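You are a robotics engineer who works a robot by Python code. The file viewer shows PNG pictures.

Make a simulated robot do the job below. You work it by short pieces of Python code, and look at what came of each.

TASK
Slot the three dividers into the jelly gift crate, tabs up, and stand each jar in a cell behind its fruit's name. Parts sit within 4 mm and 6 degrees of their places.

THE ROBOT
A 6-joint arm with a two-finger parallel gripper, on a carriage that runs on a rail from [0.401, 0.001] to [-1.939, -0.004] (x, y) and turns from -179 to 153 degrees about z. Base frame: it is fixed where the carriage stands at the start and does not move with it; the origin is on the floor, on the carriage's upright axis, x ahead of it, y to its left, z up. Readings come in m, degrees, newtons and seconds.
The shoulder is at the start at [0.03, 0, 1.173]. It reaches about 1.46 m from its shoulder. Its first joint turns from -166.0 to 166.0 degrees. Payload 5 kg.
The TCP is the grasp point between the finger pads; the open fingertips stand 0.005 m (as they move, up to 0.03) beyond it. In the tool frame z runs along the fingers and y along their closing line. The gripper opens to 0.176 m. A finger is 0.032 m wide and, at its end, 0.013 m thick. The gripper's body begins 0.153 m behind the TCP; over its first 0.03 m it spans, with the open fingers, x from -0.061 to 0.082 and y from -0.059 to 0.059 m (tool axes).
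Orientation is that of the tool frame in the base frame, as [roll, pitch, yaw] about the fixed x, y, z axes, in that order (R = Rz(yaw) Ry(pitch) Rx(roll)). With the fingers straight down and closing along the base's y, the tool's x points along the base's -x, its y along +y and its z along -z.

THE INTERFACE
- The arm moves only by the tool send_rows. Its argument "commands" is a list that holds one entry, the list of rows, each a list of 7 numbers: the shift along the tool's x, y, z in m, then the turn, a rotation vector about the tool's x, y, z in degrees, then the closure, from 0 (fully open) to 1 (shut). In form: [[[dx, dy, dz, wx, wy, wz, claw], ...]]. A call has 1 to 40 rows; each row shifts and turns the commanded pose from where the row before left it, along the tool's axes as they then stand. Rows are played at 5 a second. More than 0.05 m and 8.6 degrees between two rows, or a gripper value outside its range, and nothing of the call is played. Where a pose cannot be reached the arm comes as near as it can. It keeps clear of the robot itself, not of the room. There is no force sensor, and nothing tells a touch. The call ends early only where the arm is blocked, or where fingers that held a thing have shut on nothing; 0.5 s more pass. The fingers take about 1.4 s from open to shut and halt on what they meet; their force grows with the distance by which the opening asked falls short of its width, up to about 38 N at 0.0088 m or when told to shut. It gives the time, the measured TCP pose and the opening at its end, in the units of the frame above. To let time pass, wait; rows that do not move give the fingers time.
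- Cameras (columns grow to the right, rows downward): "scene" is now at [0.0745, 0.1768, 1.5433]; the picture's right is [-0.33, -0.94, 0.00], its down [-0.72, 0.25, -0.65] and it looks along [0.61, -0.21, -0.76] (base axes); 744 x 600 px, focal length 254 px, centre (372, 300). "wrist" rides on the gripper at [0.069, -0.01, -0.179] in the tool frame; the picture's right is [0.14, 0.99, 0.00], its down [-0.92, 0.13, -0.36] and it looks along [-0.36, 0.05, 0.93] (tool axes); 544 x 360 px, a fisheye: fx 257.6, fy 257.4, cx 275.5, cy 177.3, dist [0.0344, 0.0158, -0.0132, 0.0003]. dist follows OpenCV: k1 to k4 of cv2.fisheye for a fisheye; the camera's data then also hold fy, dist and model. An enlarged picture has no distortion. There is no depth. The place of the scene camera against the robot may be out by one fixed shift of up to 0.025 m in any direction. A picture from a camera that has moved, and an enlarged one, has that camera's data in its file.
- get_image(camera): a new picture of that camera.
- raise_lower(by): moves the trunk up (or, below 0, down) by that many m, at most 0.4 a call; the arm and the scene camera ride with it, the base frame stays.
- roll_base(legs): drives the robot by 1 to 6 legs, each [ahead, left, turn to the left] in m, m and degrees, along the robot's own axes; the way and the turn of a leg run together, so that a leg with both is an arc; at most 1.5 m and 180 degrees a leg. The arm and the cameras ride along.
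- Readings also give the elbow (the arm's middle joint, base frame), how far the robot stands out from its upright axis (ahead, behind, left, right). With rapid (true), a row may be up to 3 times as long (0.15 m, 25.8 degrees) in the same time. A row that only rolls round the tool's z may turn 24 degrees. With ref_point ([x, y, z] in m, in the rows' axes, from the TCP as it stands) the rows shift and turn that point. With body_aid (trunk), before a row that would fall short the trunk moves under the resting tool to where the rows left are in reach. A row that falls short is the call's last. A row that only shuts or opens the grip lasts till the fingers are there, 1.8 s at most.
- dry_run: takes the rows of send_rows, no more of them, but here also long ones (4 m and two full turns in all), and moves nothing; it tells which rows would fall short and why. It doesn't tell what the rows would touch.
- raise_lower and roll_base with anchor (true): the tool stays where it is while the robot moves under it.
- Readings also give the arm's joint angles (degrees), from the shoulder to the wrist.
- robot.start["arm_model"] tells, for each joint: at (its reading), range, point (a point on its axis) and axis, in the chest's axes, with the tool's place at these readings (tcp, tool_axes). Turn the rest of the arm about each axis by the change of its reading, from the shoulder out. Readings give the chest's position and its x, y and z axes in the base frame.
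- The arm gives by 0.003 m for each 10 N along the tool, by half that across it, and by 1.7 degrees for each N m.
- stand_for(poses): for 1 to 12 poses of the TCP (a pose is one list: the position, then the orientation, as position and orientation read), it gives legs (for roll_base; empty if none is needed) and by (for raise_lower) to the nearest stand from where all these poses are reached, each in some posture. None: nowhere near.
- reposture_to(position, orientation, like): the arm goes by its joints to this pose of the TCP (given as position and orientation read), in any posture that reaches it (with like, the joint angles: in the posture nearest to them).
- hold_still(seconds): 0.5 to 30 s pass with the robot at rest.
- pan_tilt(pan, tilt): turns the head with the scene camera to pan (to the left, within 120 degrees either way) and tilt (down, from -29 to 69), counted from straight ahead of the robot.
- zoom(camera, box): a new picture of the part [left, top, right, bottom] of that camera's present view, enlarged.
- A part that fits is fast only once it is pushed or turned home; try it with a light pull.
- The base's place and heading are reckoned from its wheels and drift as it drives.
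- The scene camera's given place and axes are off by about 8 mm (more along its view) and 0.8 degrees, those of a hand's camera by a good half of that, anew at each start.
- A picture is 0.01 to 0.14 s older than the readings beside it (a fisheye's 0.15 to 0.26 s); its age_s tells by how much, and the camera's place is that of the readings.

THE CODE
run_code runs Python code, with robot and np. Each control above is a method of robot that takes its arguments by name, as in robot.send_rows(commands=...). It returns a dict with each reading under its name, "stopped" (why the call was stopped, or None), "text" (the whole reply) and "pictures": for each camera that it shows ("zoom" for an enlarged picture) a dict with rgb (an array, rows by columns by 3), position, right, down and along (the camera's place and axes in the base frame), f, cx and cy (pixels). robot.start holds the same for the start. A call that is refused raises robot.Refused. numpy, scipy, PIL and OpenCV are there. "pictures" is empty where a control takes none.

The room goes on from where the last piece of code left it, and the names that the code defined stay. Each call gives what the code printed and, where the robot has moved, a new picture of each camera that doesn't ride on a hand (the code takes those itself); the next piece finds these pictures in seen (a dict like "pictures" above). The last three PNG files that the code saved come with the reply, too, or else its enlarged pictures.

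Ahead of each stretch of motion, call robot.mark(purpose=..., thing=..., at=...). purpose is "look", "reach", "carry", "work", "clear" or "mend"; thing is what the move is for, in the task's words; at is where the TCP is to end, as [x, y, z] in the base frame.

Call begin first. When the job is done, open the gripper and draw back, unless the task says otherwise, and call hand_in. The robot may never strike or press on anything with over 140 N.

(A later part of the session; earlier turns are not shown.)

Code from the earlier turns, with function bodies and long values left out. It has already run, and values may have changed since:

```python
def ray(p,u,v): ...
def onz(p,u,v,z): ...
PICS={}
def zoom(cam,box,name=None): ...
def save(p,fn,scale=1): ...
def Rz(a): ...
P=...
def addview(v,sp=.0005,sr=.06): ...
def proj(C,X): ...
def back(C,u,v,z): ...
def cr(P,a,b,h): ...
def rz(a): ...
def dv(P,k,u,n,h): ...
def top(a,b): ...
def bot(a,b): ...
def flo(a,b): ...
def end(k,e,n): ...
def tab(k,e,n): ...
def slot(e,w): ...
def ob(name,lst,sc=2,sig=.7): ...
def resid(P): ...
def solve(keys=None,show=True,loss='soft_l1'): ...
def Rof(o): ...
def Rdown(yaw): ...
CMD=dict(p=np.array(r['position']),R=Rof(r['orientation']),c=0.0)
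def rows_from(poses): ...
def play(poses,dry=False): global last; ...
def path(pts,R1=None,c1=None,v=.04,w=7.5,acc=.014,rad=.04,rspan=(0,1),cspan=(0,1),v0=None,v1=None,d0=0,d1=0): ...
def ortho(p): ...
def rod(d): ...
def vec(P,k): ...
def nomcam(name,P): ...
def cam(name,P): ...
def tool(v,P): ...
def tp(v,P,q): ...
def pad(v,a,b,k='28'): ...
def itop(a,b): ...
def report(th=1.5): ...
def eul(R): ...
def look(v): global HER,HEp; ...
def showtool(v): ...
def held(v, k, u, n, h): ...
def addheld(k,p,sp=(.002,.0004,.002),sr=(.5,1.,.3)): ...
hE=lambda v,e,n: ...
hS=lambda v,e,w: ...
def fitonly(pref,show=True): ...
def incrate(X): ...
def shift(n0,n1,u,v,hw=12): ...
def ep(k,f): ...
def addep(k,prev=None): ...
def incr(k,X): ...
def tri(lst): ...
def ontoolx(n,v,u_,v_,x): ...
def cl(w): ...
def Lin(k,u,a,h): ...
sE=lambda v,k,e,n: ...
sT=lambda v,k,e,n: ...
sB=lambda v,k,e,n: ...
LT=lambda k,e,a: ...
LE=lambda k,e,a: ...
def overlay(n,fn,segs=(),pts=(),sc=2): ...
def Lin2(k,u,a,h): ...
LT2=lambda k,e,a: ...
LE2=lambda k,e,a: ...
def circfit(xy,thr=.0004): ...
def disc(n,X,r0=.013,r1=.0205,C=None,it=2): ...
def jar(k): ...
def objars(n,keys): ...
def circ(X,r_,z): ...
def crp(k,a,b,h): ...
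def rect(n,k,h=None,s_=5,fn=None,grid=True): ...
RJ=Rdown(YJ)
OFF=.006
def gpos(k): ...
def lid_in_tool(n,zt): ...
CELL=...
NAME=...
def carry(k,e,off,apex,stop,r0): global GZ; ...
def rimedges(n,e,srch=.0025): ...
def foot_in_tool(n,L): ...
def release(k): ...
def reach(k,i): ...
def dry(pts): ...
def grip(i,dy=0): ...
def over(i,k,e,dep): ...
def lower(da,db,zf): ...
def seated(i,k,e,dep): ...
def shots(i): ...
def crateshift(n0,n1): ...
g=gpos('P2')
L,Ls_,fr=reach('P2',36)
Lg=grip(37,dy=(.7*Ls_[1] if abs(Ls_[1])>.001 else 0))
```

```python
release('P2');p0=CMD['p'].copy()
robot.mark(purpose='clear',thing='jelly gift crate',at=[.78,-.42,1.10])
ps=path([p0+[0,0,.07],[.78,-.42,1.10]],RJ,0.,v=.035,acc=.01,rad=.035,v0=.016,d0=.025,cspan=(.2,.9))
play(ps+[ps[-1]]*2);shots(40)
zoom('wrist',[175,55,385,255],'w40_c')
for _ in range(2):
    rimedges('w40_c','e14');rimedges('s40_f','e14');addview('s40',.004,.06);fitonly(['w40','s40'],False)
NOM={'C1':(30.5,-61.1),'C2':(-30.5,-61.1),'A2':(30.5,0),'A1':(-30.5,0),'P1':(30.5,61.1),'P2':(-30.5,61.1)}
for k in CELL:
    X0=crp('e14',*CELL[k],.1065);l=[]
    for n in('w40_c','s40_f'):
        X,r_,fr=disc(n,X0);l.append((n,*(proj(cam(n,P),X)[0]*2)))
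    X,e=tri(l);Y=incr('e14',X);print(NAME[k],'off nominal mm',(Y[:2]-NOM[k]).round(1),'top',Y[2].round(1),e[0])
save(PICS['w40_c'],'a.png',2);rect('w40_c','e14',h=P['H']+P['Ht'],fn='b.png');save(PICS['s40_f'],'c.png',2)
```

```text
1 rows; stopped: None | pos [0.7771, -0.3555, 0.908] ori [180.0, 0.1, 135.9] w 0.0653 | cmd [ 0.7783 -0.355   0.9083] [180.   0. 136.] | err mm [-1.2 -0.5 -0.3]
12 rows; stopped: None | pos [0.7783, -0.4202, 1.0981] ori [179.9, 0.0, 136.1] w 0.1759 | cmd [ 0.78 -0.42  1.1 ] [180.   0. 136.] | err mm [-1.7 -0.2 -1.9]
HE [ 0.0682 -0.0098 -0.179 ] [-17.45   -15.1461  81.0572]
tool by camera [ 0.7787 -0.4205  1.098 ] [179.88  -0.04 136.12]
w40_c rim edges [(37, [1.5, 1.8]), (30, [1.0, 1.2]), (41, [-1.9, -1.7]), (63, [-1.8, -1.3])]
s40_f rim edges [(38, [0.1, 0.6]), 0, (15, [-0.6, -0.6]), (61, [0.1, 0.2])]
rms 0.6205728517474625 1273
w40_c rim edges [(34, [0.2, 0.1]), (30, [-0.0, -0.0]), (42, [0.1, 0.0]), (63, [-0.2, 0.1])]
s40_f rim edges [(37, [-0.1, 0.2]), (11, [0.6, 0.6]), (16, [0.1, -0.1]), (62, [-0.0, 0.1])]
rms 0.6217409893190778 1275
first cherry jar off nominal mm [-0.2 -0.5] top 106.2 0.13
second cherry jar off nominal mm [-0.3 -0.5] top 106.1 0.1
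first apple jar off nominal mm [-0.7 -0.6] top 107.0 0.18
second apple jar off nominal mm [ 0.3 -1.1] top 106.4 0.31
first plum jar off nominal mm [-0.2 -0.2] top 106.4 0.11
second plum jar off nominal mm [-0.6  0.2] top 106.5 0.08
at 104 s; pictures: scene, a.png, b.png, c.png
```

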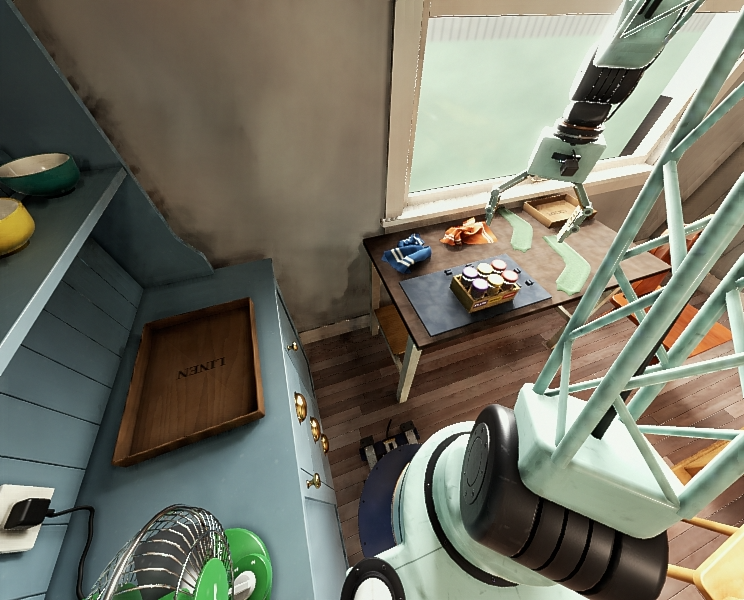

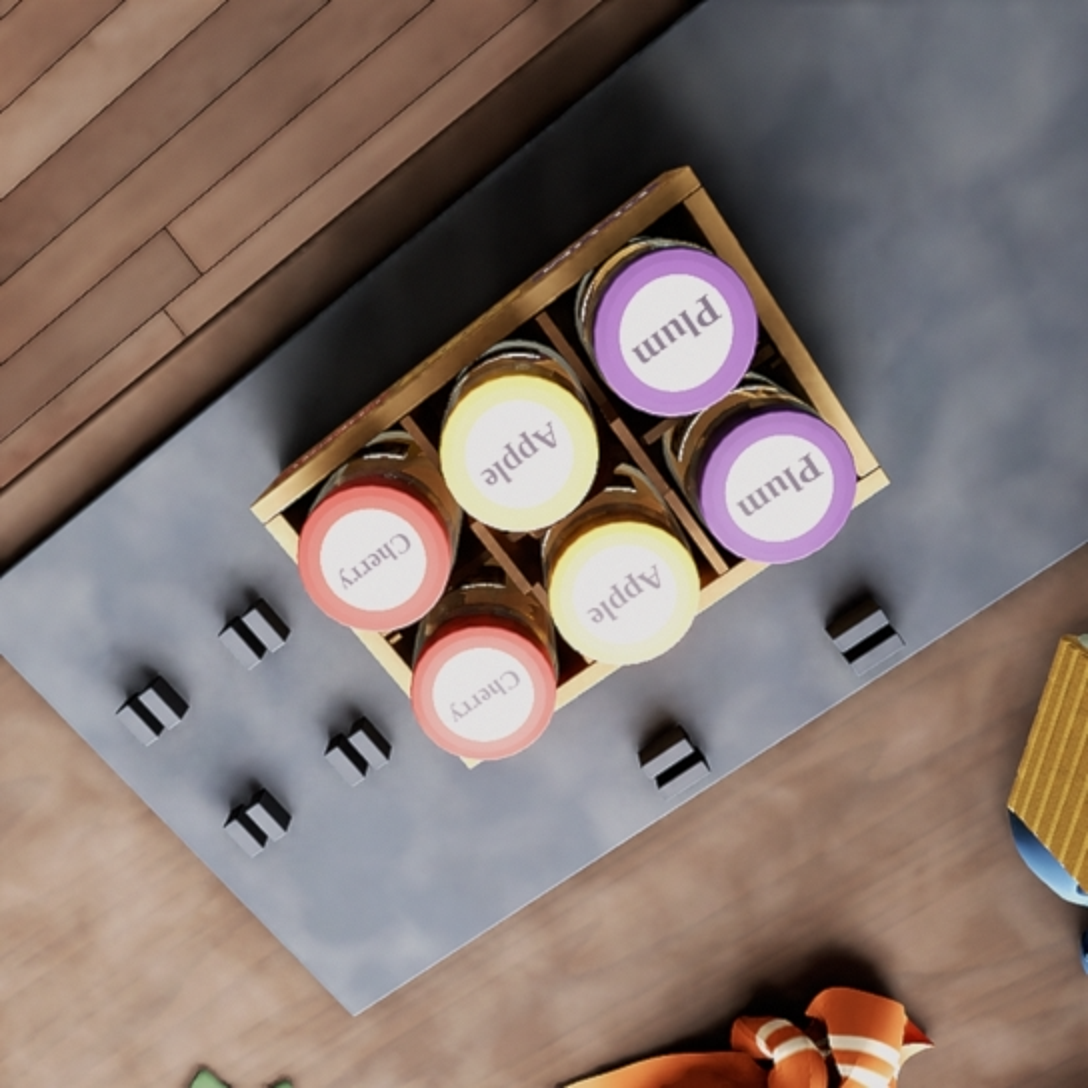

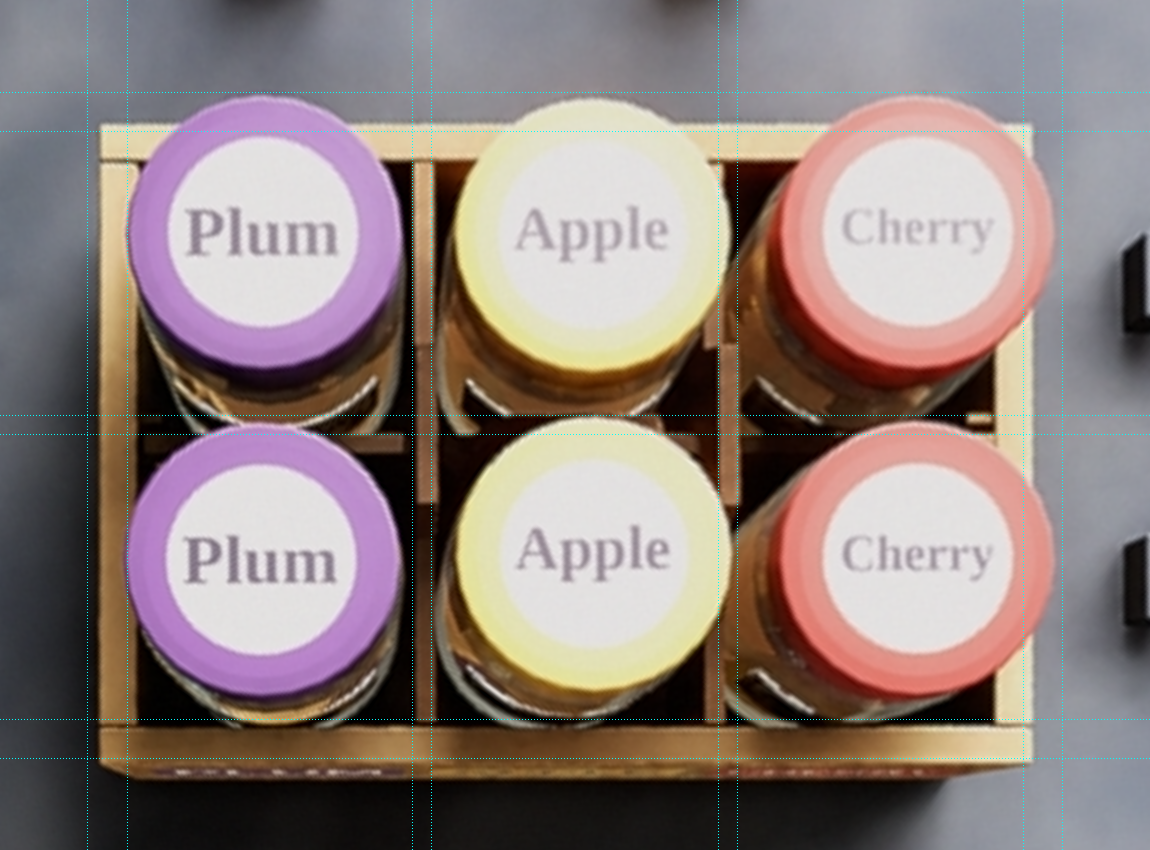

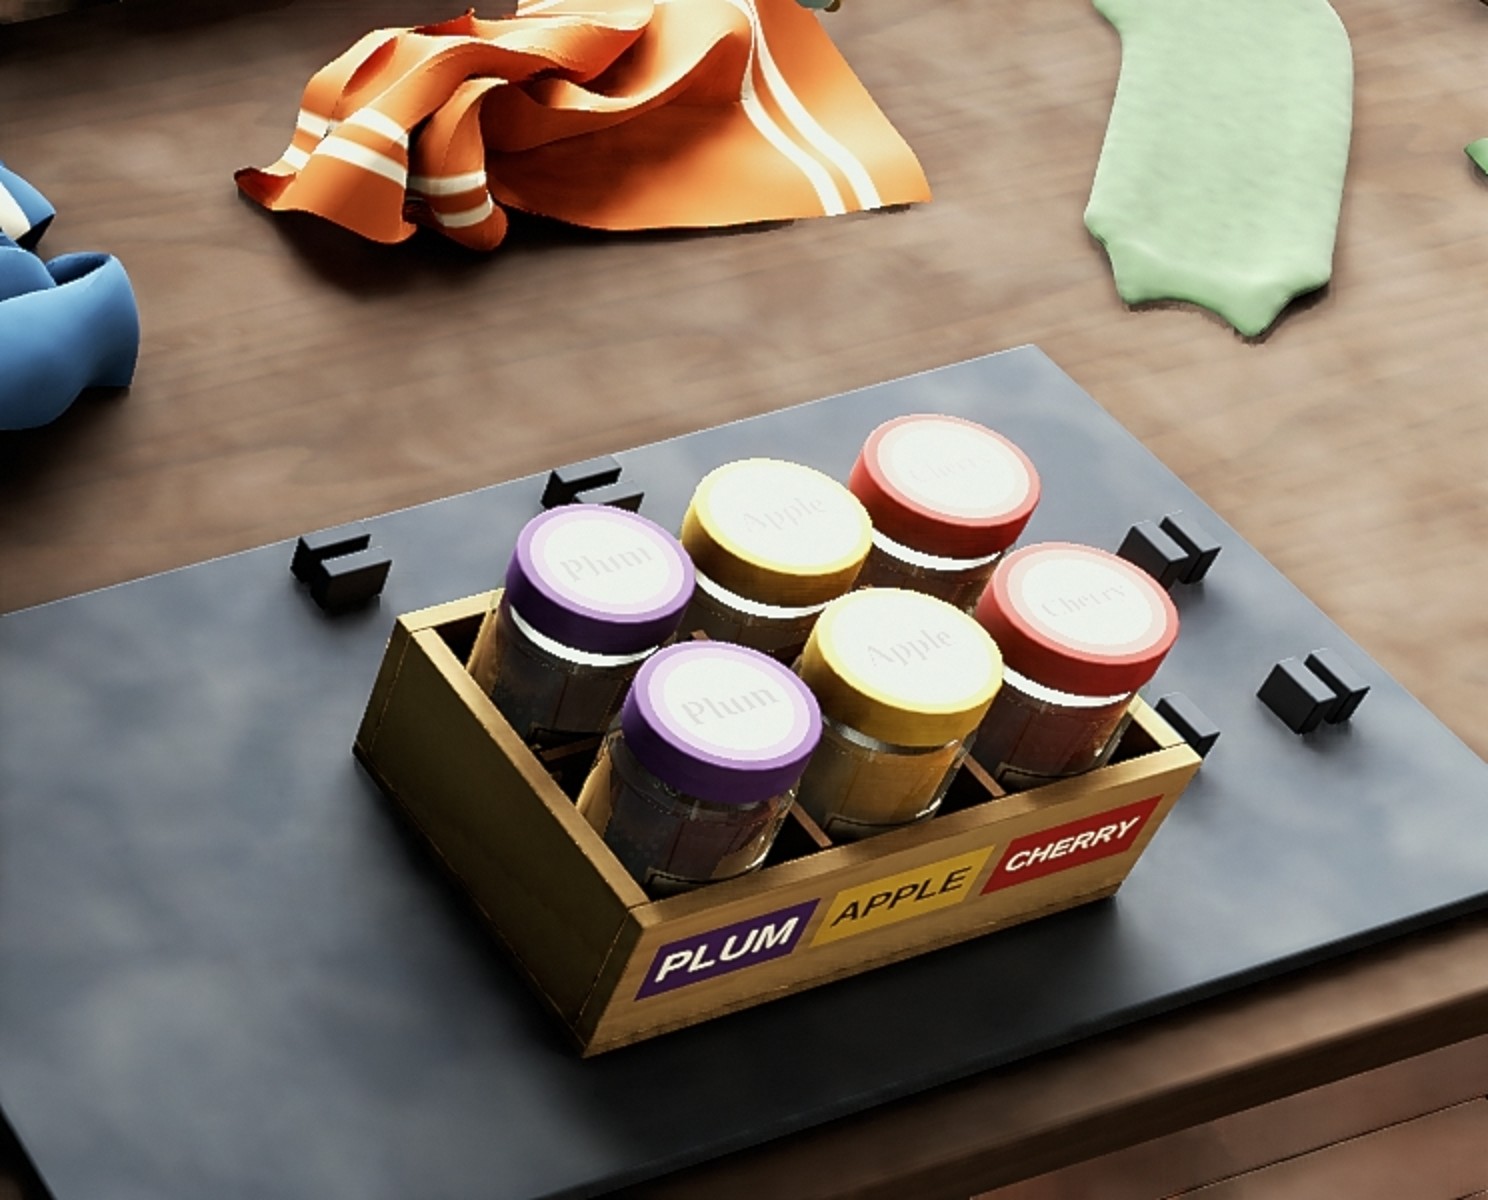

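Request:
hand_in()

```text
Handed in.
```

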